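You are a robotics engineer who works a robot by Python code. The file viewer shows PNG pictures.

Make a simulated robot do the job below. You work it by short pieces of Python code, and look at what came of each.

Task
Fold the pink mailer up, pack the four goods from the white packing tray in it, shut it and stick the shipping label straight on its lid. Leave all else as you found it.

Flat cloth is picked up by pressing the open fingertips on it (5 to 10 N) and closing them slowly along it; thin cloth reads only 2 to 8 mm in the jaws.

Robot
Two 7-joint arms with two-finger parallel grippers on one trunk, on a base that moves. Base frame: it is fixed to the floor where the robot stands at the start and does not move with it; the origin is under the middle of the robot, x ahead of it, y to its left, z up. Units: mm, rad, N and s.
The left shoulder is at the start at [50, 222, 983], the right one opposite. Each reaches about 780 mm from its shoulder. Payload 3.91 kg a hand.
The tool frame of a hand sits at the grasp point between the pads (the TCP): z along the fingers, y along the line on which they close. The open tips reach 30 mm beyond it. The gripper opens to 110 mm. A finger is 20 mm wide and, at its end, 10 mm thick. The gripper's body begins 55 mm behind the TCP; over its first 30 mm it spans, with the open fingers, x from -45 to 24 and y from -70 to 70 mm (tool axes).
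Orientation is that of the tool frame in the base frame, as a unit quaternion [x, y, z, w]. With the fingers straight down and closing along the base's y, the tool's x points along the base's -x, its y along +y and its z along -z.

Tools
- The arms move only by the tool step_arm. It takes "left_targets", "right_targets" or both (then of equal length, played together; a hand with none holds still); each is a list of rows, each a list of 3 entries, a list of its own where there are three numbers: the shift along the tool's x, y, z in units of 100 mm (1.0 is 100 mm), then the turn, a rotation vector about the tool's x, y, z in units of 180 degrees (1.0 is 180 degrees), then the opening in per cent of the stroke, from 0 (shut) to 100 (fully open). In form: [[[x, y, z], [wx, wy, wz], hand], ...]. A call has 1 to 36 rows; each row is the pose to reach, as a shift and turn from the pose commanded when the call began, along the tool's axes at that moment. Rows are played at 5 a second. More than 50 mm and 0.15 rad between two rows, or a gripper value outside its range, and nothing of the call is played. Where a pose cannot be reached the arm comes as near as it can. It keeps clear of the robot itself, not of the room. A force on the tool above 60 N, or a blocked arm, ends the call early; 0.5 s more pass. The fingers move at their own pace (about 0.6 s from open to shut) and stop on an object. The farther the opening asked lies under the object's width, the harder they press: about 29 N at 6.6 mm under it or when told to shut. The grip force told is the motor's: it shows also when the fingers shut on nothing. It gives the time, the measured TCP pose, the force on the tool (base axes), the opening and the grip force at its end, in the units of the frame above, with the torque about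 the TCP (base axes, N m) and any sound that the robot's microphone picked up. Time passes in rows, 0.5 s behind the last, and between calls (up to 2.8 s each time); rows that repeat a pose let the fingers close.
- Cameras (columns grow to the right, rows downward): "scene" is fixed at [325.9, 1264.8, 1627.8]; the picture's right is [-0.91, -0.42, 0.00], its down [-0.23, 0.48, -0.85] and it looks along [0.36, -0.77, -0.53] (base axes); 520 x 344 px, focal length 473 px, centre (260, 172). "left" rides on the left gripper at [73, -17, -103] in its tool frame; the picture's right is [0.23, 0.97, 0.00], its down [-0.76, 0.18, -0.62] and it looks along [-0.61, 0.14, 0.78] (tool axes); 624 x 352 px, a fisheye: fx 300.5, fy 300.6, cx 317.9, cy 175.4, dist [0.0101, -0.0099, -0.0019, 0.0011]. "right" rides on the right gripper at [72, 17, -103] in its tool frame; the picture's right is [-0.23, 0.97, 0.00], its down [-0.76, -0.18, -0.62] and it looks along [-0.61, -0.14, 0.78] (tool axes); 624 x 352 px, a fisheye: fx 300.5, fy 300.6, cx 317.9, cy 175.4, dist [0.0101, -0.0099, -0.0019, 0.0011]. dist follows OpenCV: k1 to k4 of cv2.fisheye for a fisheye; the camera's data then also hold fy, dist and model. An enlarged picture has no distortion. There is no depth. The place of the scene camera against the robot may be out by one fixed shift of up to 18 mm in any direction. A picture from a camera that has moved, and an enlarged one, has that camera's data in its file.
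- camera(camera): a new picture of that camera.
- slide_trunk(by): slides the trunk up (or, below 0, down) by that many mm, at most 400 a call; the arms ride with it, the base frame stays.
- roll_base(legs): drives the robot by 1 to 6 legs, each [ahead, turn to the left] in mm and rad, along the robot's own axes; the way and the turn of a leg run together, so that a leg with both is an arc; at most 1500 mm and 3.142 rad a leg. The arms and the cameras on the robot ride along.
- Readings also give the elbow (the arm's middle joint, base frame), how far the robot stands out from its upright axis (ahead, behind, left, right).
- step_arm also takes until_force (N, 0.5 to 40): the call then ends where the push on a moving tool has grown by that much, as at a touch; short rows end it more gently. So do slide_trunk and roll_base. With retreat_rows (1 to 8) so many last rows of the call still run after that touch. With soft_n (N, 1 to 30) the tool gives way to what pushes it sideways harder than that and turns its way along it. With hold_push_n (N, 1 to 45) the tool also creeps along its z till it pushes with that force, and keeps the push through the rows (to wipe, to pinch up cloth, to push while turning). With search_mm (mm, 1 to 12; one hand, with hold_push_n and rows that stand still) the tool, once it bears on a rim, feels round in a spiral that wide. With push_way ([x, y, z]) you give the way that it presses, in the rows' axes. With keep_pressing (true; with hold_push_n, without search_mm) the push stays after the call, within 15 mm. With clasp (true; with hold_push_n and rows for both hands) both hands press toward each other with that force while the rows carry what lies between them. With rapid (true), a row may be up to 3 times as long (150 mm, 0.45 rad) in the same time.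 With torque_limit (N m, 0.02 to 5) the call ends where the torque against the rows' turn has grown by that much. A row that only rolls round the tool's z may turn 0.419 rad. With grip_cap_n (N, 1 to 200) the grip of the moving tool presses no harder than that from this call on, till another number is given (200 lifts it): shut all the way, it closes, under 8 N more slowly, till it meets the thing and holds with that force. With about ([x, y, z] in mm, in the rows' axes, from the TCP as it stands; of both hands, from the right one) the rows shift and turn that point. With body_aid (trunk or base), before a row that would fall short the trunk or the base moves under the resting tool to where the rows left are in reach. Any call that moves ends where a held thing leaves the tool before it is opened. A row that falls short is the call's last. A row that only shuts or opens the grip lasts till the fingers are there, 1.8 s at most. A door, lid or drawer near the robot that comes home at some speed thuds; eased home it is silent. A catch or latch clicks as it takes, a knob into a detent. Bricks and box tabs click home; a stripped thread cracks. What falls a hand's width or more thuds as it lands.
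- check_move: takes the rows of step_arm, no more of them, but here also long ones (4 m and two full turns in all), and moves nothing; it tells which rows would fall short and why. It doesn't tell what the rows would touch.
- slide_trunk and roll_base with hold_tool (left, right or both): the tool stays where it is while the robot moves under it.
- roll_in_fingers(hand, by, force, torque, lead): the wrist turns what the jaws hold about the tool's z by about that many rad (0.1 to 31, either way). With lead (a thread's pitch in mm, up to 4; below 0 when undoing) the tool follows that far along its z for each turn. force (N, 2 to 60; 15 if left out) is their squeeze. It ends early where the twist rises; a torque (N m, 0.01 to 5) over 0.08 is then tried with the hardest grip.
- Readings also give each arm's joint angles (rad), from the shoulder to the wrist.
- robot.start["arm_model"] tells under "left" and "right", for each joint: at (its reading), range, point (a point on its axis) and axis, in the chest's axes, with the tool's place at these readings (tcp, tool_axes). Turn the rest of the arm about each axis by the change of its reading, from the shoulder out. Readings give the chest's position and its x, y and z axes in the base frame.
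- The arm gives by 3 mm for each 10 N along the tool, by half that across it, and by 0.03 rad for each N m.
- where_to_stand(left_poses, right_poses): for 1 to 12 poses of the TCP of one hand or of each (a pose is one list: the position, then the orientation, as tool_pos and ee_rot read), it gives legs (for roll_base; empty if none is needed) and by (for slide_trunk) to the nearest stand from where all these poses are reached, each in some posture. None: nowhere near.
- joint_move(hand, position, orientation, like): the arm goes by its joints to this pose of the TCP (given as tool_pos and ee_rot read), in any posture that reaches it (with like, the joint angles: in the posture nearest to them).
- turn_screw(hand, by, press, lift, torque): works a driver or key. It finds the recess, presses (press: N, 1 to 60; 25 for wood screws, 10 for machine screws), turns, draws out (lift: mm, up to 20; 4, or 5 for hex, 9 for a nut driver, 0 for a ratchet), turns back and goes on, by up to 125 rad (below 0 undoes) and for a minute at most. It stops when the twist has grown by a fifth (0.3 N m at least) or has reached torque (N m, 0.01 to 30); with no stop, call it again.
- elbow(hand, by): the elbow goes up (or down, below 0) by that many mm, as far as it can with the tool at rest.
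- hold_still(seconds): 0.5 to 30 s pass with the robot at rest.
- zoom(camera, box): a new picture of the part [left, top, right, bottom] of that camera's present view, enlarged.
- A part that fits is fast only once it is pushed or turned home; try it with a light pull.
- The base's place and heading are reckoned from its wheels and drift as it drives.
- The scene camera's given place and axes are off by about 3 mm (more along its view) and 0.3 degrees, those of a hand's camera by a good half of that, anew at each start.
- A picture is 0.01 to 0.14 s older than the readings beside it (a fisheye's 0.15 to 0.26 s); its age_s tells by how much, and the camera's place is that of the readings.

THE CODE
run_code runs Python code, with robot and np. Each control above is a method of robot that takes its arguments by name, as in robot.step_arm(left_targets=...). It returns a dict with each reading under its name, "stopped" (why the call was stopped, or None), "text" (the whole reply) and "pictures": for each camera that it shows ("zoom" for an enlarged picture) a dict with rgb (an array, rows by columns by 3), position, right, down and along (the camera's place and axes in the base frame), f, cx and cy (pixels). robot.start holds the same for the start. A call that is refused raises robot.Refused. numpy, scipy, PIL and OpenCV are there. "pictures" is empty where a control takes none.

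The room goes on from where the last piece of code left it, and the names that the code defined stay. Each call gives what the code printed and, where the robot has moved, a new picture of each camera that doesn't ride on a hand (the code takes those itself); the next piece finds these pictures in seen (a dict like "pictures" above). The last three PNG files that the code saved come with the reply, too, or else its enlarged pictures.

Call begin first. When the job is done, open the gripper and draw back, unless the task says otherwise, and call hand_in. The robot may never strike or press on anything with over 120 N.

Request:
begin()

```text
The code runs in /workdir/runs/start0.
time_s: 0.0
left_tool_pos: [431.1, 318.3, 1148.6]
left_ee_rot: [0.0, 1.0, -0.001, 0.0]
left_contact_force: [1.3, -0.3, -0.4]
left_wrist_torque: [0.0, -0.01, -0.05]
left_grip_width: 110.2
left_gripper_force: 0.1
left_joint angles: [-0.487, 2.56, 0.841, 1.028, 2.306, -2.009, 0.279]
left_elbow: [181.2, 373.3, 1202.1]
right_tool_pos: [480.1, -74.2, 1092.6]
right_ee_rot: [0.0, 1.0, 0.0, 0.0]
right_contact_force: [-1.0, 0.7, -0.2]
right_wrist_torque: [-0.03, 0.02, 0.0]
right_grip_width: 110.1
right_gripper_force: 0.1
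right_joint angles: [2.182, 0.168, -1.573, 0.901, -1.131, 2.011, -2.311]
right_elbow: [292.5, -251.5, 1152.8]
trunk travel left (down, up): [-225.0, 257.0]
robot x, y, heading: [3.4, 0.3, -0.001]
stands out: [528.0, 293.0, 444.0, 315.0]
chest position: [-0.1, 0.2, 982.5]
chest axes: [[1.0, 0.0, 0.0], [0.0, 1.0, 0.0], [0.0, 0.0, 1.0]]
at 0 s; pictures: scene
```

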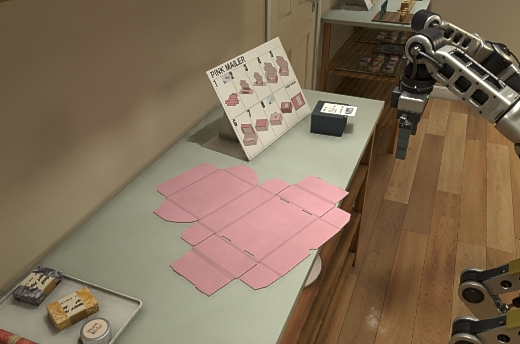

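```python
from PIL import Image
import json
def save(p,name,scale=1):
    im=Image.fromarray(p['rgb'])
    if scale!=1: im=im.resize((int(im.width*scale),int(im.height*scale)),Image.LANCZOS)
    im.save(name)
print(robot.start.keys())
print(json.dumps(robot.start['arm_model'],default=lambda x:np.array(x).tolist()))
r=robot.zoom(camera='scene',box=[195,30,325,165]); p=r['pictures']['zoom']; print(r['text'],p['rgb'].shape); save(p,'card.png')
r=robot.camera(camera='left'); print(r['text']); save(r['pictures']['left'],'l.png',1.5)
r=robot.camera(camera='right'); save(r['pictures']['right'],'r.png',1.5)
print({k:v for k,v in r['pictures']['right'].items() if k!='rgb'})
```

```text
dict_keys(['stopped', 'text', 'time_s', 'left_tool_pos', 'left_ee_rot', 'left_contact_force', 'left_wrist_torque', 'left_grip_width', 'left_gripper_force', 'left_joint angles', 'left_elbow', 'right_tool_pos', 'right_ee_rot', 'right_contact_force', 'right_wrist_torque', 'right_grip_width', 'right_gripper_force', 'right_joint angles', 'right_elbow', 'trunk travel left (down, up)', 'robot x, y, heading', 'stands out', 'chest position', 'chest axes', 'pictures', 'arm_model'])
{"left": {"at": [-0.48625, 2.55987, 0.84107, 1.028, 2.30506, -2.0094, 0.2796], "range": [[-1.15192, 2.96706], [-0.40143, 2.56563], [-2.56563, 2.56563], [0.03491, 2.51327], [-2.86234, 2.86234], [-2.00713, 2.00713], [-3.00197, 3.00197]], "point": [[50.0, 157.8, 0.0], [50.0, 222.2, 0.0], [84.9, 271.3, 66.0], [181.8, 373.3, 220.8], [260.6, 366.2, 272.1], [431.0, 317.3, 355.3], [431.1, 317.3, 300.3]], "axis": [[0.0, -1.0, 0.0], [0.8841, 0.0, -0.4673], [-0.3904, -0.5495, -0.7387], [0.4878, 0.5571, -0.6721], [-0.8702, 0.2494, -0.4249], [-0.2755, -0.9613, 0.0002], [-0.0002, 0.0002, 1.0]], "slides": [false, false, false, false, false, false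, false], "tcp": [431.1, 317.3, 165.3], "tool_axes": [[-1.0, -0.0004, -0.0002], [-0.0004, 1.0, -0.0002], [0.0002, -0.0002, -1.0]]}, "right": {"at": [2.18201, 0.16773, -1.57324, 0.89989, -1.1315, 2.00992, -2.31082], "range": [[-1.15192, 2.96706], [-0.40143, 2.56563], [-2.56563, 2.56563], [0.03491, 2.51327], [-2.86234, 2.86234], [-2.00713, 2.00713], [-3.00197, 3.00197]], "point": [[50.0, -157.8, 0.0], [50.0, -222.2, 0.0], [122.1, -237.1, 50.5], [293.1, -252.2, 170.3], [360.2, -205.5, 217.2], [479.7, -74.6, 300.4], [479.7, -74.6, 245.4]], "axis": [[0.0, -1.0, 0.0], [0.5739, 0.0, -0.8189], [0.8074, -0.1669, 0.5658], [-0.5736, 0.0025, 0.8192], [0.6102, 0.6685, 0.4252], [-0.7386, 0.6742, 0.0], [0.0001, 0.0, -1.0]], "slides": [false, false, false, false, false, false, false], "tcp": [479.7, -74.5, 110.4], "tool_axes": [[-1.0, -0.0002, -0.0001], [-0.0002, 1.0, 0.0], [0.0001, 0.0, -1.0]]}}
2.55 times; it has an f, cx and cy of its own (344, 520, 3)
taken
{'position': array([ 407.4,  -56.3, 1194.5]), 'right': array([ 2.275e-01,  9.738e-01, -5.000e-04]), 'down': array([ 0.7608, -0.1775,  0.6242]), 'along': array([ 0.6078, -0.1425, -0.7812]), 'f': 300.5, 'cx': 317.9, 'cy': 175.4, 'fy': 300.6, 'dist': array([ 0.0101, -0.0099, -0.0019,  0.0011]), 'model': 'fisheye', 'age_s': 0.187}
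at 0 s; pictures: card.png, l.png, r.png
```

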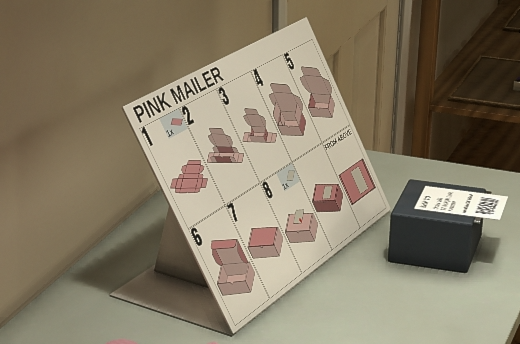

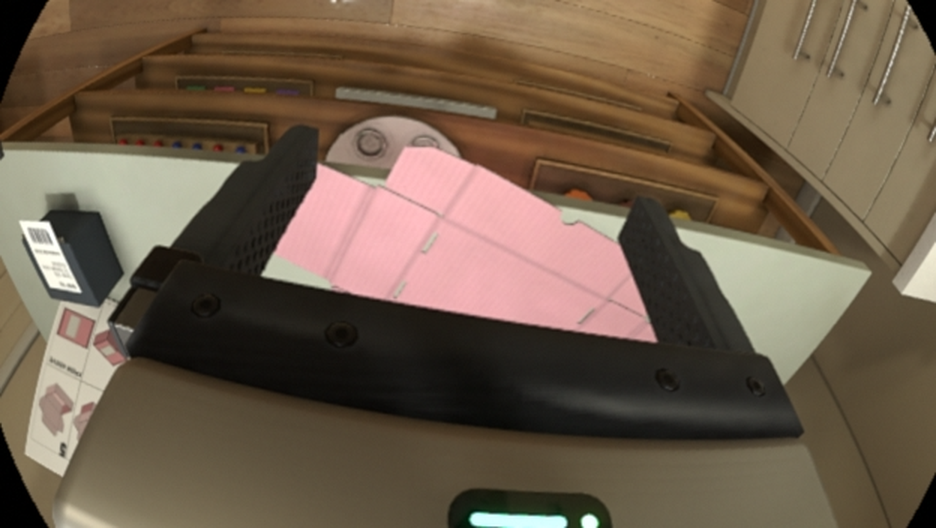

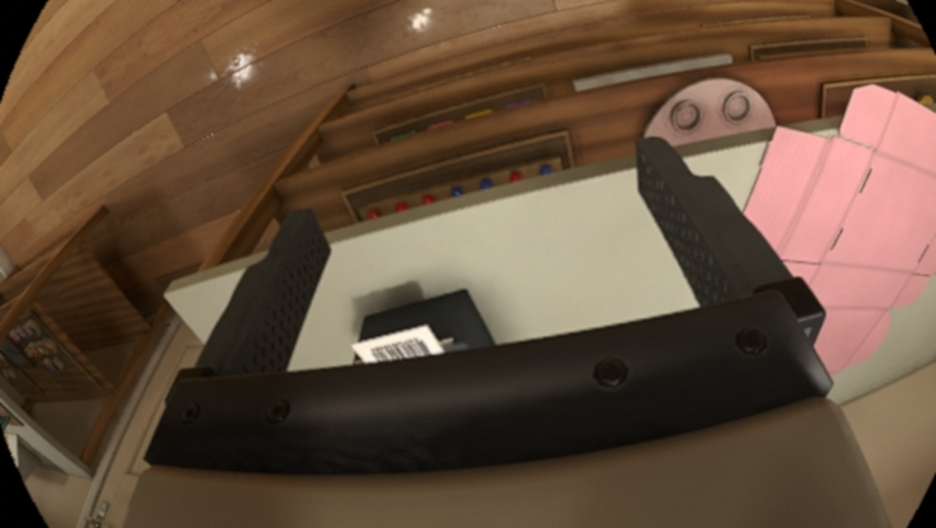

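```python
def zoom(cam,box,name=None,scale=2):
    r=robot.zoom(camera=cam,box=[int(b) for b in box]); p=r['pictures']['zoom']
    if name: save(p,name,scale)
    return p
print({k:v for k,v in robot.start['pictures']['scene'].items() if k!='rgb'})
zoom('scene',[210,50,297,108],'a.png')
zoom('scene',[225,85,312,143],'b.png')
pb=zoom('scene',[145,155,355,300],'c.png')
```

```text
{'position': array([ 325.9, 1264.8, 1627.8]), 'right': array([-0.9053, -0.4248,  0.    ]), 'down': array([-0.2265,  0.4828, -0.8459]), 'along': array([ 0.3593, -0.7658, -0.5333]), 'f': 472.6, 'cx': 260.0, 'cy': 172.0, 'age_s': 0.028}
at 0 s; pictures: a.png, b.png, c.png
```

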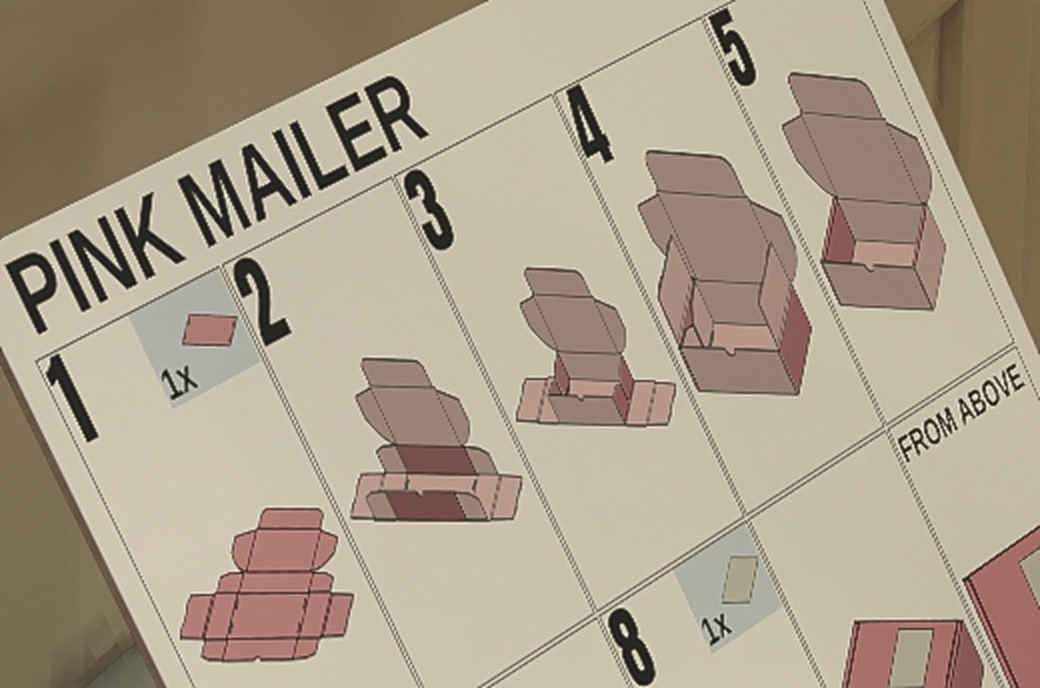

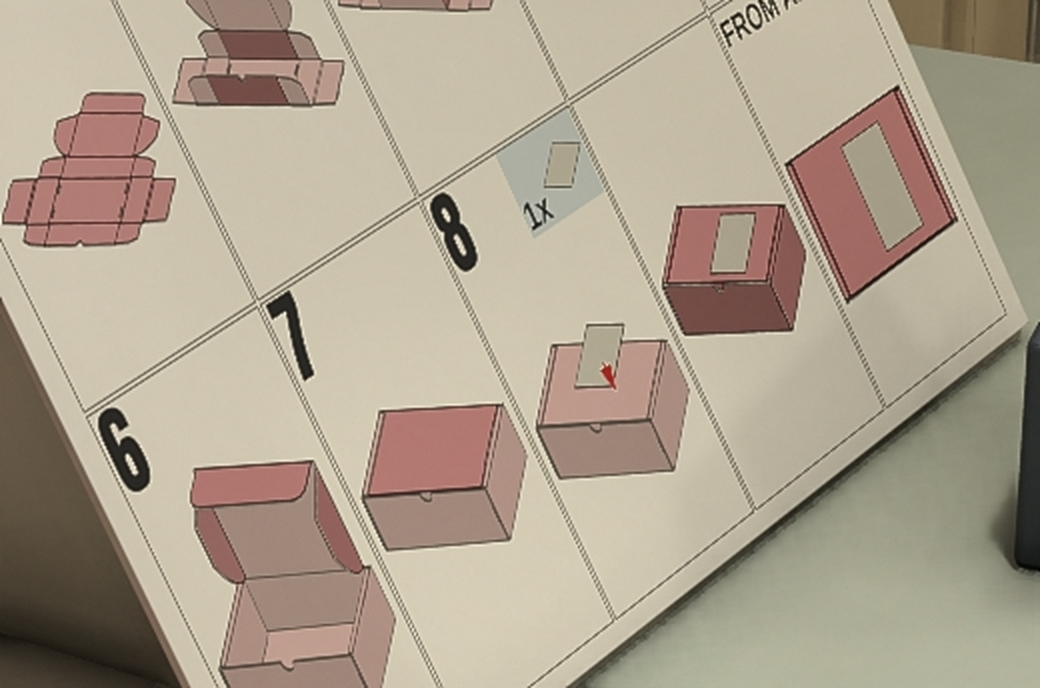

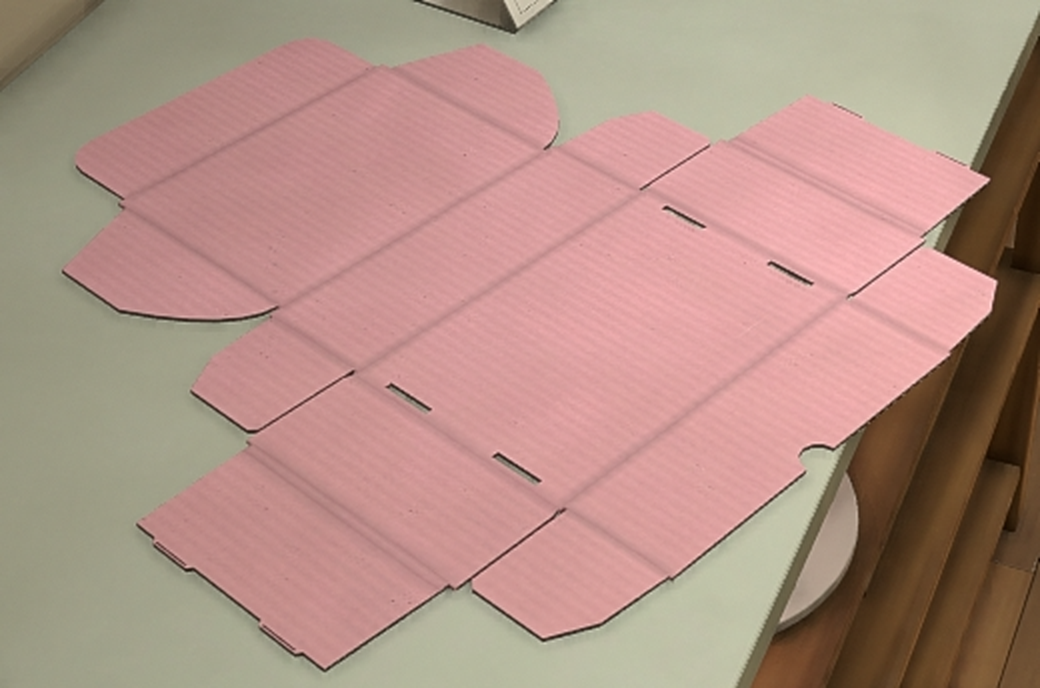

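```python
import cv2
from scipy.spatial.transform import Rotation as R, Slerp
np.set_printoptions(precision=1,suppress=True,linewidth=160)
def ray(p,u,v):
    fy=p.get('fy',p['f']) or p['f']
    x=(u-p['cx'])/p['f']; y=(v-p['cy'])/fy
    if p.get('model')=='fisheye':
        td=np.hypot(x,y); k=p['dist']; t=td
        for _ in range(10):
            t=td/(1+k[0]*t**2+k[1]*t**4+k[2]*t**6+k[3]*t**8)
        s=np.sin(t)/max(td,1e-9); d=np.array([x*s,y*s,np.cos(t)])
    else: d=np.array([x,y,1.])
    d=d[0]*np.array(p['right'])+d[1]*np.array(p['down'])+d[2]*np.array(p['along'])
    return np.array(p['position'],float),d/np.linalg.norm(d)
def onz(p,u,v,z):
    o,d=ray(p,u,v); return o+d*(z-o[2])/d[2]
def proj(p,P):
    P=np.asarray(P,float); Q=P-np.array(p['position'])
    x=Q@np.array(p['right']); y=Q@np.array(p['down']); z=Q@np.array(p['along'])
    fy=p.get('fy',p['f']) or p['f']
    if p.get('model')=='fisheye':
        r=np.hypot(x,y); t=np.arctan2(r,z); k=p['dist']
        td=t*(1+k[0]*t**2+k[1]*t**4+k[2]*t**6+k[3]*t**8); s=td/np.maximum(r,1e-9)
        return np.stack([p['cx']+p['f']*x*s,p['cy']+fy*y*s],-1)
    return np.stack([p['cx']+p['f']*x/z,p['cy']+fy*y/z],-1)
def tri(*obs):
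    A=np.zeros((3,3)); b=np.zeros(3); rs=[ray(*o) for o in obs]
    for o,d in rs:
        M=np.eye(3)-np.outer(d,d); A+=M; b+=M@o
    P=np.linalg.solve(A,b)
    return P,[float(np.linalg.norm(np.cross(P-o,d))) for o,d in rs]
def ortho(p,z,x0,x1,y0,y1,s=2,name=None,grid=50):
    # picture: up = +x, left = +y
    xs=x1-np.arange(int((x1-x0)*s))/s; ys=y1-np.arange(int((y1-y0)*s))/s
    X,Y=np.meshgrid(xs,ys,indexing='ij'); uv=proj(p,np.stack([X,Y,np.full_like(X,z)],-1)).astype(np.float32)
    im=cv2.remap(p['rgb'],uv[...,0]-0.5*0,uv[...,1],cv2.INTER_CUBIC).copy()
    if grid:
        for x in range(int(np.ceil(x0/grid)*grid),int(x1)+1,grid):
            r_=int((x1-x)*s); cv2.line(im,(0,r_),(8,r_),(0,0,255),1); cv2.putText(im,str(x),(9,r_+4),0,0.4,(0,0,255),1)
            for y in range(int(np.ceil(y0/grid)*grid),int(y1)+1,grid):
                cv2.drawMarker(im,(int((y1-y)*s),r_),(0,0,255),cv2.MARKER_CROSS,6,1)
        for y in range(int(np.ceil(y0/grid)*grid),int(y1)+1,grid):
            cv2.putText(im,str(y),(int((y1-y)*s)-12,12),0,0.4,(0,0,255),1)
    if name: Image.fromarray(im).save(name)
    return im
def cam(c):
    return robot.camera(camera=c)['pictures'][c]
pl=cam('left'); pr=cam('right'); ps=cam('scene')
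zoom('scene',[0,255,150,344],'a.png')
zoom('scene',[295,90,375,143],'b.png')
save(pr,'c.png',2)
# near right slot: scene zoom (790,273)/2 ; left cam (430,243)/1.5 ; right cam (866,180)/1.5
print(tri((pb,395,136.5),(pl,430/1.5,243/1.5),(pr,866/1.5,180/1.5)))
print(tri((pb,989/2,180/2),(pr,777/1.5,126/1.5)))
print(tri((pb,849/2,296/2),(pl,441/1.5,217/1.5),(pr,874/1.5,149/1.5)))
```

```text
(array([639.9, 311.4, 871.3]), [3.400245807055155, 5.106208674910234, 4.765441262118566])
(array([566.2, 171.1, 871.9]), [3.132877180756739, 3.132877180756849])
(array([604.5, 316.3, 870.3]), [4.153412195581519, 5.459928779162606, 5.049067915535258])
at 0 s; pictures: a.png, b.png, c.png
```

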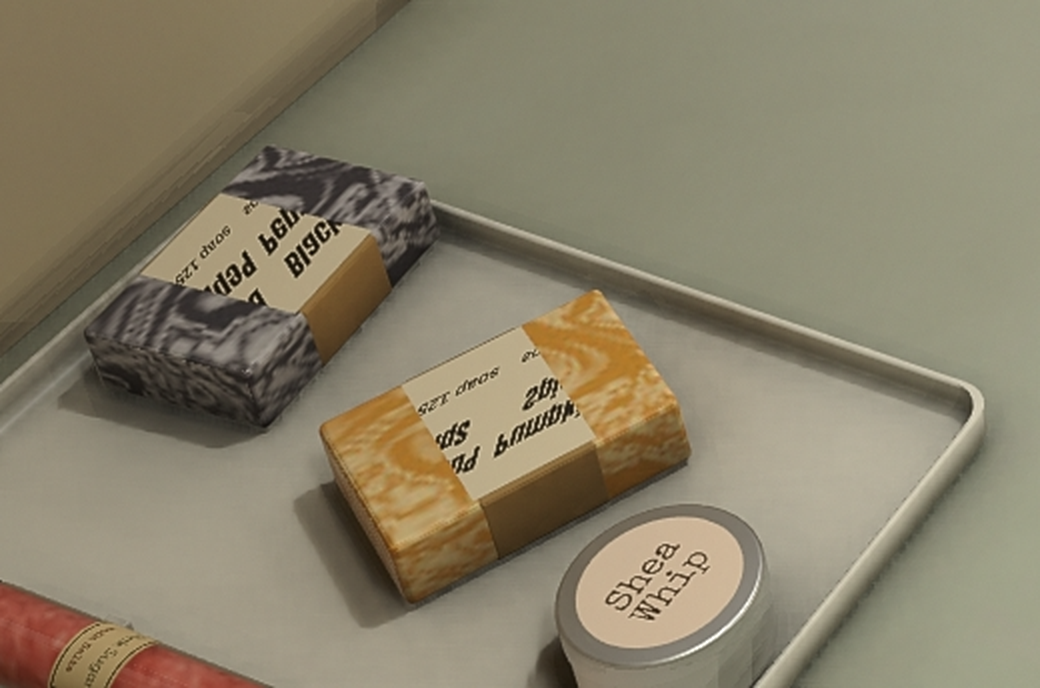

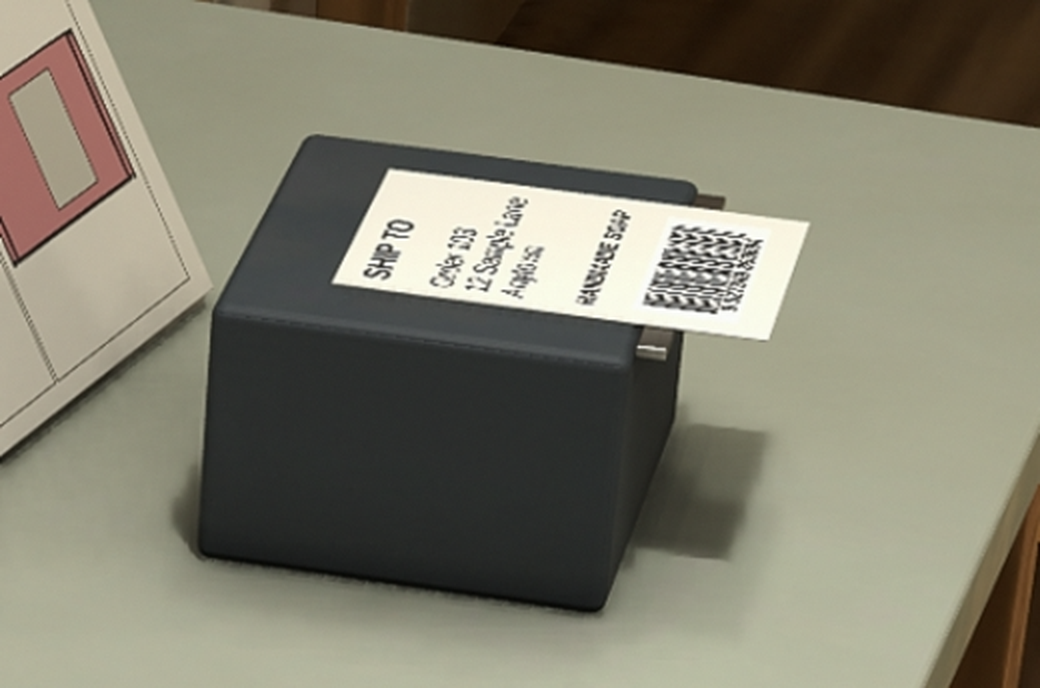

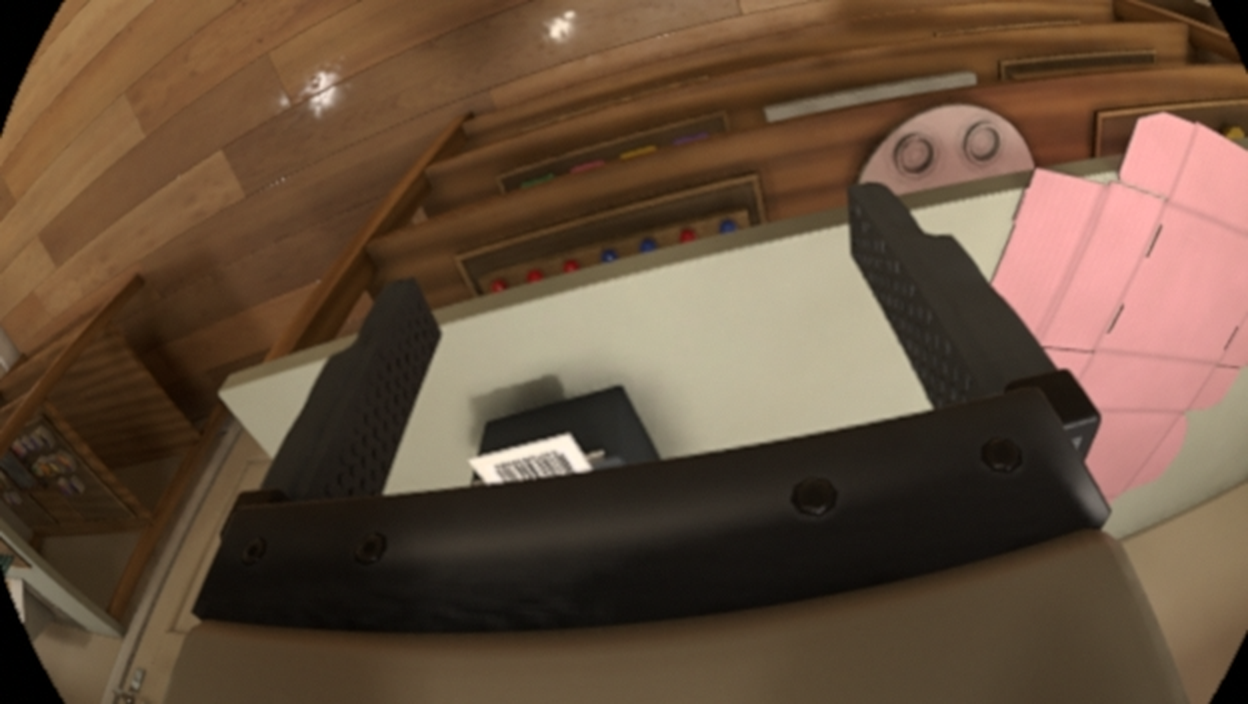

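```python
ortho(pb,872,500,1060,130,720,s=2,name='a.png')
ortho(ps,870,450,1250,-450,1200,s=0.8,name='b.png',grid=100)
```

```text
at 0 s; pictures: a.png, b.png
```

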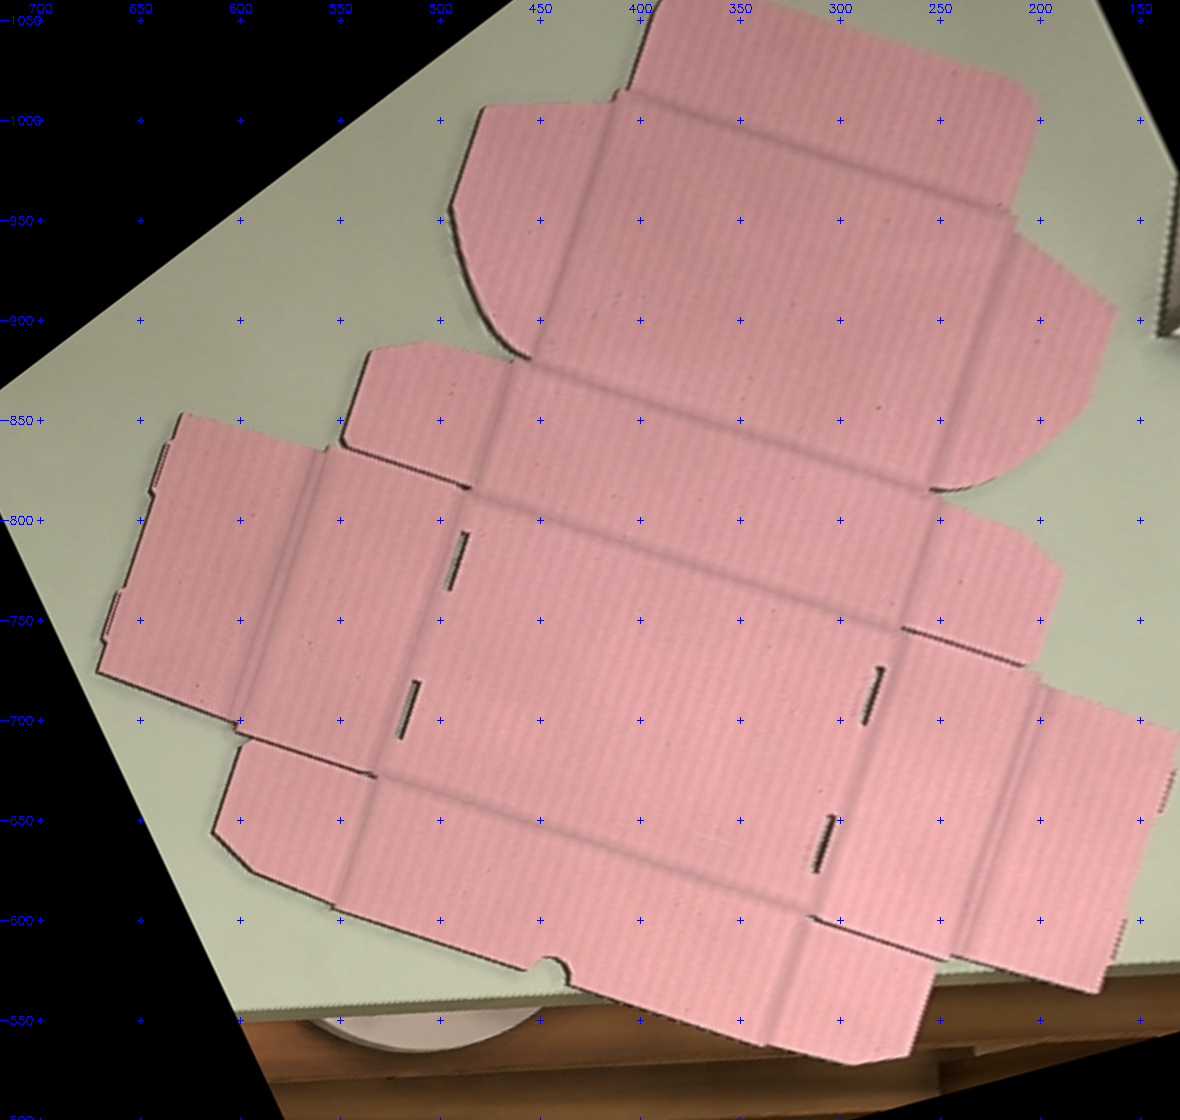

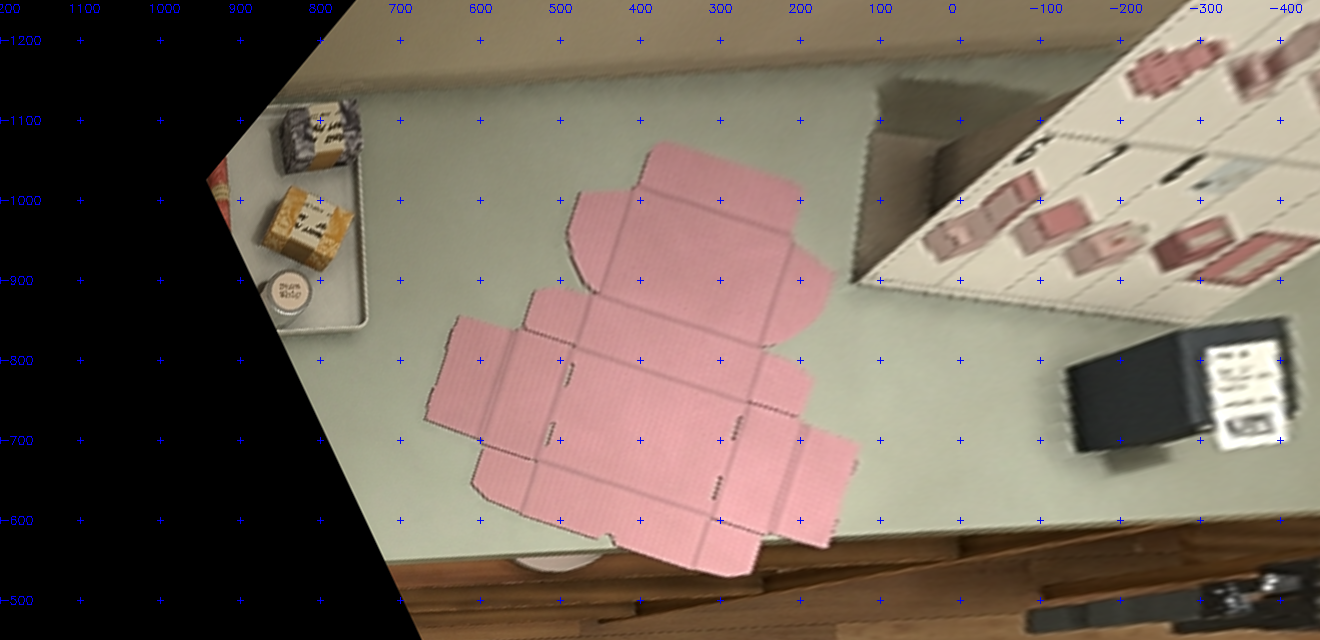

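```python
zoom('scene',[360,0,520,170],'a.png')
zoom('scene',[400,240,520,344],'b.png')
q=[0,1,0,0]
print(robot.where_to_stand(left_poses=[[750,500,900]+q,[850,450,900]+q],right_poses=[[750,300,900]+q,[850,350,900]+q]))
```

```text
{'stopped': None, 'text': 'legs: None\nby: None', 'legs': None, 'by': None, 'pictures': {}}
at 0 s; pictures: scene, a.png, b.png
```

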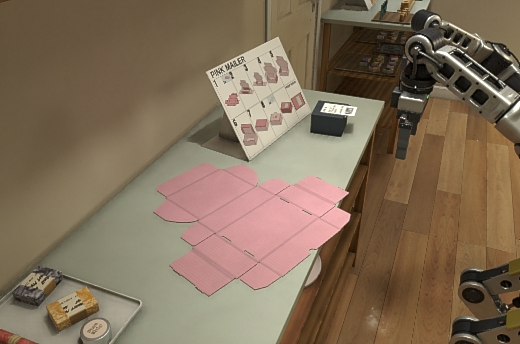

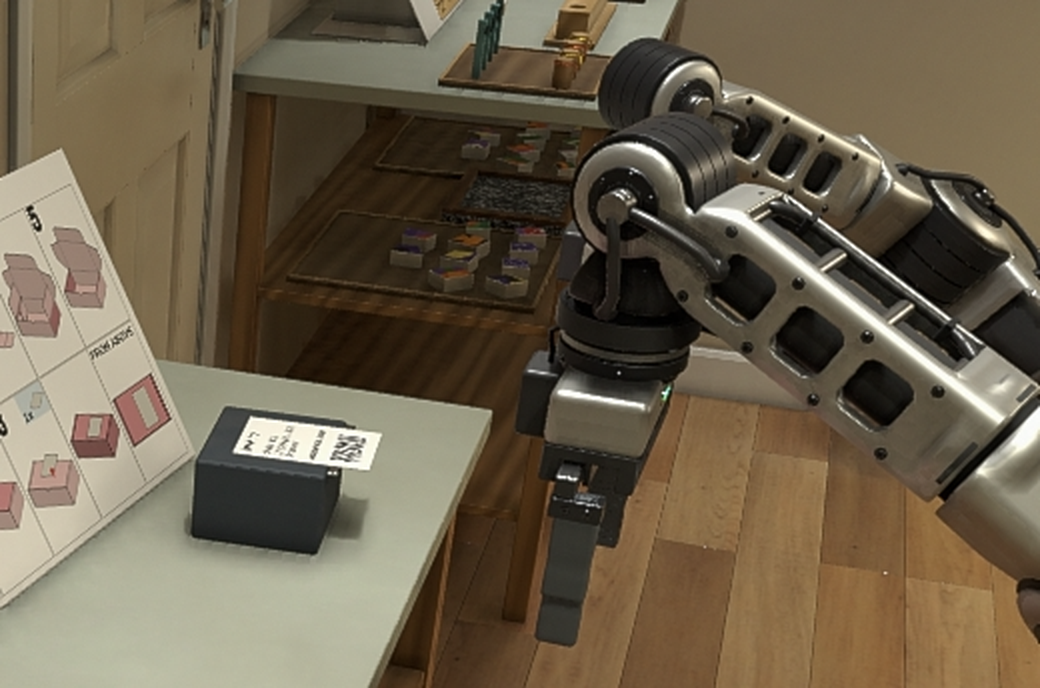

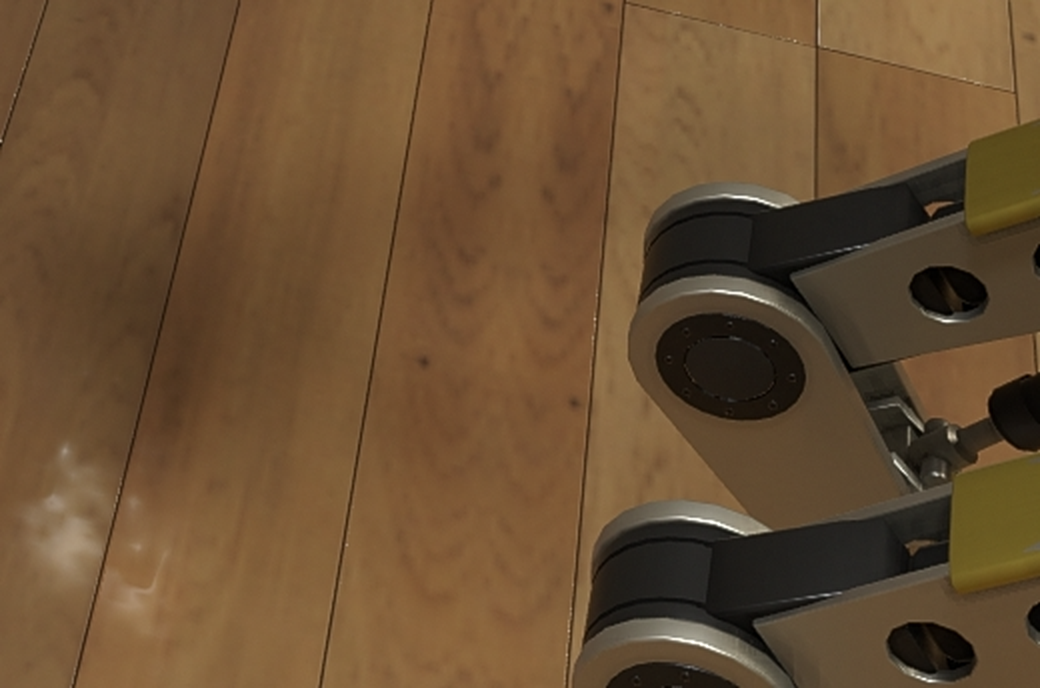

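```python
for P in [[600,500,900],[650,500,900],[700,500,900],[750,500,900],[800,500,900],[850,500,900],[950,850,900],[1070,830,900]]:
    r=robot.where_to_stand(left_poses=[P+q]); print(P,r['legs'],r['by'])
AM=robot.start['arm_model']
def fk(h,qs):
    m=AM[h]; T=np.eye(4); pts=[]
    for i in range(7):
        a=np.array(m['axis'][i]); a=a/np.linalg.norm(a); p=np.array(m['point'][i])
        pts.append(T[:3,:3]@p+T[:3,3])
        Ri=R.from_rotvec(a*(qs[i]-m['at'][i])).as_matrix(); Ti=np.eye(4); Ti[:3,:3]=Ri; Ti[:3,3]=p-Ri@p
        T=T@Ti
    return T[:3,:3]@np.array(m['tcp'])+T[:3,3], T[:3,:3]@np.array(m['tool_axes']).T, np.array(pts)
print(fk('left',np.zeros(7)))
print(fk('right',np.zeros(7)))
```

```text
[600, 500, 900] [[0.0, 0.464], [167.7, 0.0], [0.0, -0.464]] 0.0
[650, 500, 900] [[0.0, 0.321], [237.2, 0.0], [0.0, -0.321]] 0.0
[700, 500, 900] [[0.0, 0.588], [270.4, 0.0], [0.0, -0.588]] 0.0
[750, 500, 900] [[0.0, 0.244], [309.2, 0.0], [0.0, -0.244]] 0.0
[800, 500, 900] [[0.0, 0.464], [335.4, 0.0], [0.0, -0.464]] 100.0
[850, 500, 900] [[0.0, 0.464], [335.4, 0.0], [0.0, -0.726]] 100.0
[950, 850, 900] [[0.0, 1.25], [711.5, 0.0], [0.0, -2.297]] 100.0
[1070, 830, 900] None None
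(array([  50. ,  222.2, -775.6]), array([[-1.,  0., -0.],
       [ 0.,  1.,  0.],
       [ 0.,  0., -1.]]), array([[  50. ,  157.8,    0. ],
       [  50. ,  222.2,    0. ],
       [  50. ,  222.2,  -89.4],
       [  70. ,  222.2, -297.6],
       [  49.9,  222.2, -389.7],
       [  49.9,  222.1, -585.6],
       [  50. ,  222.2, -640.6]]))
(array([  50. , -222.1, -775.6]), array([[-1., -0., -0.],
       [-0.,  1.,  0.],
       [ 0.,  0., -1.]]), array([[  50. , -157.8,    0. ],
       [  50. , -222.2,    0. ],
       [  50. , -222.2,  -89.3],
       [  69.9, -222.2, -297.7],
       [  50. , -222.3, -389.8],
       [  50. , -222.2, -585.6],
       [  50. , -222.2, -640.6]]))
at 0 s; pictures: scene
```

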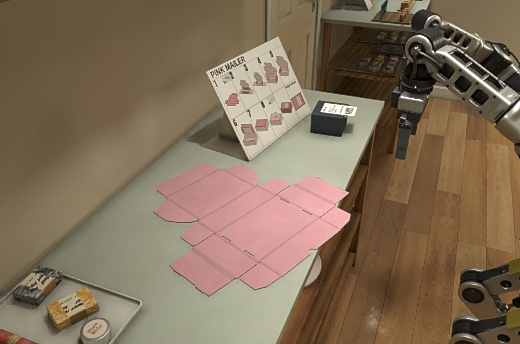

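```python
def ony(p,u,v,y):
    o,d=ray(p,u,v); return o+d*(y-o[1])/d[1]
for y in (100,130,160): print('knee',y,ony(ps,452,335,y),ony(ps,459,282,-y))
print([onz(pb,*uv,870) for uv in [(1035/2,12/2),(745/2,686/2)]])
S={'r':robot.start}
def upd(r):
    if 'left_tool_pos' in r: S['r']=r
    return r
def pose(h):
    r=S['r']; return np.array(r[h+'_tool_pos'],float),R.from_quat(r[h+'_ee_rot'])
def brief(r=None):
    r=r or S['r']
    s='t=%.0f stop=%s'%(r['time_s'],r['stopped'])
    for h in ('left','right'):
        Rm=R.from_quat(r[h+'_ee_rot']).as_matrix()
        s+='\n %s p=%s z=%s y=%s F=%s T=%s w=%.1f g=%.0f'%(h[0],np.round(r[h+'_tool_pos'],1),np.round(Rm[:,2],2).tolist(),np.round(Rm[:,1],2).tolist(),np.round(r[h+'_contact_force'],1),list(r[h+'_wrist_torque']),r[h+'_grip_width'],r[h+'_gripper_force'])
    for k in r:
        if 'sound' in k or 'heard' in k: s+='\n SOUND '+str(r[k])
    print(s)
r=upd(robot.slide_trunk(by=130)); print(r['text'])
```

```text
knee 100 [195.2 100.  382.7] [ 203.5 -100.   430.4]
knee 130 [198.6 130.  414.8] [ 200.9 -130.   404.1]
knee 160 [201.9 160.  446.9] [ 198.2 -160.   377.8]
[array([590.9, -33.2, 870. ]), array([551.2, 599.1, 870. ])]
time_s: 2.1
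left_tool_pos: [430.7, 317.0, 1276.4]
left_ee_rot: [0.0, 1.0, -0.001, 0.0]
left_contact_force: [1.1, -0.5, 1.8]
left_wrist_torque: [0.04, 0.0, -0.02]
left_grip_width: 110.2
left_gripper_force: 0.1
left_joint angles: [-0.487, 2.559, 0.841, 1.03, 2.304, -2.009, 0.281]
left_elbow: [183.3, 373.3, 1335.4]
right_tool_pos: [479.6, -74.6, 1222.2]
right_ee_rot: [0.0, 1.0, 0.0, 0.0]
right_contact_force: [0.3, -0.2, -1.2]
right_wrist_torque: [0.0, -0.03, -0.01]
right_grip_width: 110.1
right_gripper_force: 0.0
right_joint angles: [2.183, 0.169, -1.578, 0.904, -1.127, 2.007, -2.311]
right_elbow: [295.0, -251.0, 1282.3]
trunk travel left (down, up): [-355.0, 127.0]
robot x, y, heading: [3.4, 0.3, -0.001]
stands out: [528.0, 293.0, 445.0, 315.0]
chest position: [-0.1, 0.4, 1112.9]
chest axes: [[1.0, 0.0, -0.0003], [0.0, 1.0, 0.0], [0.0003, 0.0, 1.0]]
at 2 s; pictures: scene
```

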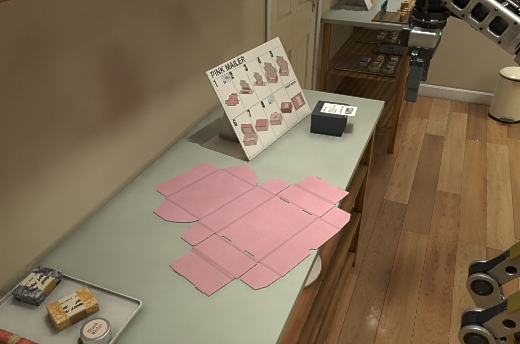

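```python
r=upd(robot.roll_base(legs=[[0,1.571],[375,0],[0,-1.571+0.064]])); print(r['text'])
r=upd(robot.roll_base(legs=[[200,0]])); print(r['text'])
pl=cam('left'); pr=cam('right')
save(pl,'a.png',2); save(pr,'b.png',2)
```

```text
time_s: 12.1
left_tool_pos: [401.5, 723.1, 1278.7]
left_ee_rot: [-0.033, 0.999, 0.0, -0.001]
left_contact_force: [0.3, 1.0, 0.0]
left_wrist_torque: [-0.02, 0.0, 0.03]
left_grip_width: 110.2
left_gripper_force: 0.0
left_joint angles: [-0.485, 2.559, 0.841, 1.03, 2.304, -2.011, 0.281]
left_elbow: [149.8, 763.1, 1333.0]
right_tool_pos: [476.7, 334.9, 1224.0]
right_ee_rot: [-0.033, 0.999, 0.001, -0.001]
right_contact_force: [0.0, 0.9, 0.1]
right_wrist_torque: [0.0, -0.04, -0.05]
right_grip_width: 110.1
right_gripper_force: 0.0
right_joint angles: [2.183, 0.168, -1.576, 0.901, -1.129, 2.009, -2.311]
right_elbow: [303.4, 147.2, 1284.3]
trunk travel left (down, up): [-355.0, 128.0]
robot x, y, heading: [-8.7, 378.3, 0.066]
stands out: [528.0, 293.0, 445.0, 315.0]
chest position: [-6.3, 379.3, 1111.4]
chest axes: [[0.9979, 0.0649, 0.0], [-0.0649, 0.9979, -0.0001], [0.0, 0.0001, 1.0]]
time_s: 14.0
left_tool_pos: [605.3, 735.9, 1278.4]
left_ee_rot: [-0.034, 0.999, 0.0, 0.0]
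left_contact_force: [-0.6, 0.3, -1.0]
left_wrist_torque: [0.0, 0.02, -0.03]
left_grip_width: 110.2
left_gripper_force: 0.1
left_joint angles: [-0.485, 2.559, 0.841, 1.03, 2.304, -2.009, 0.281]
left_elbow: [352.1, 775.9, 1333.8]
right_tool_pos: [679.7, 350.1, 1222.9]
right_ee_rot: [-0.034, 0.999, 0.0, 0.0]
right_contact_force: [0.5, 0.1, 0.5]
right_wrist_torque: [-0.02, 0.0, 0.04]
right_grip_width: 110.1
right_gripper_force: 0.1
right_joint angles: [2.183, 0.168, -1.576, 0.901, -1.129, 2.009, -2.311]
right_elbow: [505.9, 157.6, 1280.1]
trunk travel left (down, up): [-355.0, 128.0]
robot x, y, heading: [198.2, 389.4, 0.062]
stands out: [528.0, 293.0, 445.0, 315.0]
chest position: [197.5, 392.1, 1112.2]
chest axes: [[0.9978, 0.0669, -0.0004], [-0.0669, 0.9978, 0.0], [0.0004, 0.0, 1.0]]
at 14 s; pictures: scene, a.png, b.png
```

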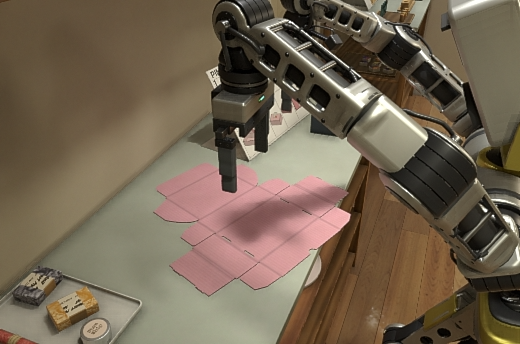

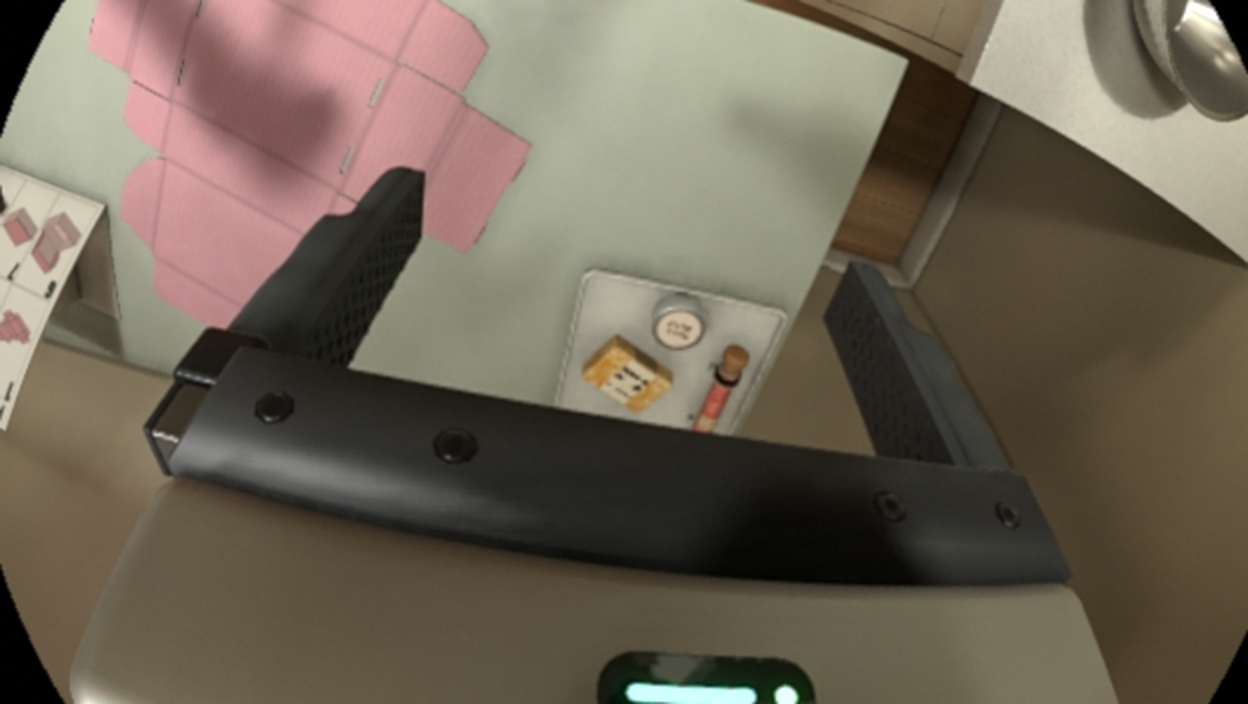

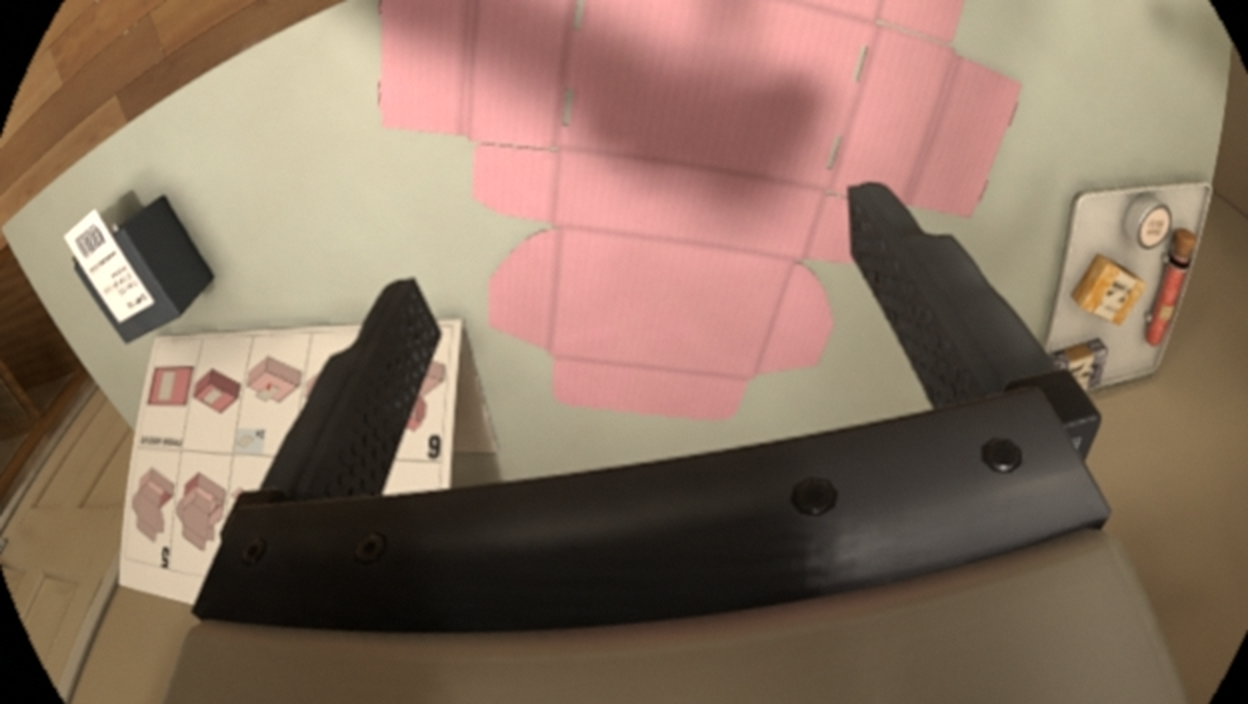

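```python
from scipy.optimize import least_squares
def chest():
    r=S['r']; return np.array(r['chest position'],float),np.array(r['chest axes'],float).T
def ik(h,P,Rt,q0=None,n=30,dz=0,seed=0):
    c,A=chest(); Pc=A.T@(np.array(P,float)-c-np.array([0,0,dz])); Rc=A.T@Rt.as_matrix()
    rg=np.array(AM[h]['range']); mid=rg.mean(1); half=(rg[:,1]-rg[:,0])/2
    def f(qs):
        p,Rm,pts=fk(h,qs)
        return np.r_[(p-Pc)/10,R.from_matrix(Rm@Rc.T).as_rotvec()*20,0.1*((qs-mid)/half)**3]
    rng=np.random.default_rng(seed); out=[]
    starts=[np.clip(q0,rg[:,0]+1e-3,rg[:,1]-1e-3)] if q0 is not None else [mid+half*rng.uniform(-.9,.9,7) for _ in range(n)]
    for s in starts:
        s=least_squares(f,s,bounds=(rg[:,0],rg[:,1]),max_nfev=60)
        e=np.linalg.norm(s.fun[:6])
        if (e<0.1 or q0 is not None) and not any(np.abs(s.x-o[1]).max()<0.3 for o in out):
            out.append((float((half-np.abs(s.x-mid)).min()),s.x,A@fk(h,s.x)[2][3]+c,e))
    return sorted(out,key=lambda o:-o[0])
def Rzy(z,y):
    z=np.array(z,float); z/=np.linalg.norm(z); y=np.array(y,float); y-=z*(y@z); y/=np.linalg.norm(y)
    return R.from_matrix(np.c_[np.cross(y,z),y,z])
def down(yaw=0): return R.from_euler('z',yaw,degrees=True)*R.from_quat([0,1,0,0])
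for h,P in (('left',[650,500,900]),('right',[650,300,900])):
  for yaw in (0,90,-90):
    print(h,yaw)
    for o in ik(h,P,down(yaw),n=14): print('  %.2f'%o[0],np.round(o[1],2).tolist(),o[2])
```

```text
left 0
  0.60 [1.67, 0.44, -1.77, 1.61, -1.49, 1.41, -2.05] [ 501.8  743.3 1135.5]
  0.53 [1.59, 0.45, -1.67, 1.61, 1.58, -1.48, 1.1] [ 501.4  746.2 1115.5]
  0.43 [1.93, 0.34, -2.14, 1.61, 1.93, -1.14, 1.03] [ 498.1  717.7 1203.4]
left 90
  0.61 [1.68, 0.43, -1.78, 1.61, -1.48, 1.4, -0.48] [ 501.7  743.1 1137.1]
left -90
  0.56 [1.63, 0.44, -1.72, 1.61, 1.62, -1.45, -0.47] [ 501.6  745.2 1124.7]
  0.39 [1.96, 0.32, -2.17, 1.61, -1.18, 1.11, 2.59] [ 497.3  713.2 1210.4]
  0.34 [1.69, 0.43, -1.8, 1.61, -1.47, 1.39, 2.66] [ 501.7  742.4 1140.3]
right 0
  0.59 [1.67, 0.59, -1.77, 1.74, -1.51, 1.41, -1.94] [ 528.9   41.7 1134. ]
  0.55 [1.62, 0.6, -1.71, 1.74, 1.59, -1.45, 1.2] [ 528.8   40.1 1122.8]
  0.34 [2.01, 0.46, -2.23, 1.74, 1.92, -1.09, 1.13] [ 523.2   73.7 1216.8]
right 90
  0.54 [1.6, 0.6, -1.69, 1.74, 1.58, -1.47, -0.37] [ 528.7   39.7 1118.3]
  0.27 [1.91, 0.51, -2.09, 1.74, -1.32, 1.19, 2.74] [ 526.2   60.3 1192.5]
right -90
  0.60 [1.68, 0.59, -1.78, 1.74, -1.51, 1.41, -0.37] [ 528.9   41.9 1134.9]
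at 14 s; pictures: none, as the robot has not moved
```

```python
GR={'left':100.,'right':100.}
def seg(p0,R0,p1,R1,v=150,w=0.6,n=None):
    p0=np.array(p0,float);p1=np.array(p1,float)
    ang=(R1*R0.inv()).magnitude()
    n=n or max(1,int(np.ceil(max(np.linalg.norm(p1-p0)/min(v/5,48),ang/min(w/5,0.145)))))
    rv=(R1*R0.inv()).as_rotvec()
    return [(p0+(p1-p0)*k/n,R.from_rotvec(rv*k/n)*R0) for k in range(1,n+1)]
def torows(h,poses,ref=None,grips=None):
    p0,R0=ref or pose(h); rows=[]
    for i,(p,Rr) in enumerate(poses):
        g=GR[h] if grips is None else grips[i]
        rows.append([(R0.inv().apply(np.array(p)-p0)/100).tolist(),((R0.inv()*Rr).as_rotvec()/np.pi).tolist(),float(g)])
    return rows
def play(L=None,Rr=None,ref=None,quiet=False,**kw):
    # L, Rr: lists of absolute poses
    d={h:list(x) for h,x in (('left',L),('right',Rr)) if x}
    n=max(len(x) for x in d.values())
    for h in d: d[h]+= [d[h][-1]]*(n-len(d[h]))
    refs={h:(ref or {}).get(h) or pose(h) for h in d}
    nch=int(np.ceil(n/36)); sz=int(np.ceil(n/nch))
    for i in range(0,n,sz):
        a={h+'_targets':torows(h,d[h][i:i+sz],refs[h]) for h in d}
        r=upd(robot.step_arm(**a,**kw))
        extra=[l for l in r['text'].split('\n') if not l.startswith(('time_s','left_','right_','trunk tr','robot x','stands','chest'))]
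        if extra: print('  >>',extra)
        if r['stopped']: break
        refs={h:d[h][min(i+sz,n)-1] for h in d}
    if not quiet: brief(r)
    return r
def way(h,*wps,v=150,w=0.6,start=None):
    p,Rr=start or pose(h); out=[]
    for wp in wps:
        if isinstance(wp,tuple): p1,R1=wp
        else: p1,R1=wp,Rr
        out+=seg(p,Rr,p1,R1,v,w); p,Rr=np.array(p1,float),R1
    return out
def go(h,*wps,v=150,w=0.6,g=None,**kw):
    if g is not None: GR[h]=g
    ps_=way(h,*wps,v=v,w=w)
    return play(**{('L' if h=='left' else 'Rr'):ps_},**kw)
def grip(h,g,n=1,quiet=False,**kw):
    GR[h]=g
    r=upd(robot.step_arm(**{h+'_targets':[[[0,0,0],[0,0,0],g]]*n},**kw))
    if not quiet: brief(r)
    return r
def jm(h,P,Rt,like=None):
    kw={} if like is None else {'like':list(map(float,like))}
    r=upd(robot.joint_move(hand=h,position=list(map(float,P)),orientation=Rt.as_quat().tolist(),**kw)); brief(r); print(r[h+'_joint angles'],r[h+'_elbow']); return r
def joints():
    for h in ('left','right'): print(h,S['r'][h+'_joint angles'],S['r'][h+'_elbow'])
QA=[1.67,0.44,-1.77,1.61,-1.49,1.41,-2.05]
go('right',([560,280,1080],down(3.6)))
try: jm('left',[560,600,1100],down(3.6),QA)
except robot.Refused as e: print(e)
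joints()
pl=cam('left'); pr=cam('right')
save(pl,'a.png',2); save(pr,'b.png',2)
```

```text
>> ["right joints allow a turn about the tool's z of: [5.411, -1.222]"]
t=16 stop=None
 l p=[ 605.5  736.  1278.7] z=[0.0, 0.0, -1.0] y=[-0.07, 1.0, 0.0] F=[ 0.3  0.1 -0.1] T=[0.01, 0.04, 0.01] w=110.2 g=0
 r p=[ 560.   275.2 1079.6] z=[0.0, -0.0, -1.0] y=[-0.07, 1.0, -0.0] F=[ 0.2 -0.2  0. ] T=[0.04, -0.02, -0.02] w=110.1 g=0
t=22 stop=None
 l p=[ 561.3  599.9 1099.6] z=[-0.0, -0.0, -1.0] y=[-0.06, 1.0, -0.0] F=[0.9 0.3 0.8] T=[-0.04, 0.0, -0.02] w=110.2 g=0
 r p=[ 560.8  276.4 1081.1] z=[0.0, -0.0, -1.0] y=[-0.07, 1.0, -0.0] F=[0.  0.  0.2] T=[-0.01, 0.02, 0.01] w=110.1 g=0
[2.014, 0.826, -1.503, 1.899, -1.143, 1.834, -2.004] [412.0, 833.2, 1202.2]
left [2.014, 0.826, -1.503, 1.899, -1.143, 1.834, -2.004] [412.0, 833.2, 1202.2]
right [2.21, 0.723, -1.759, 1.988, -1.04, 1.606, -1.913] [467.4, 4.5, 1247.8]
at 22 s; pictures: scene, a.png, b.png
```

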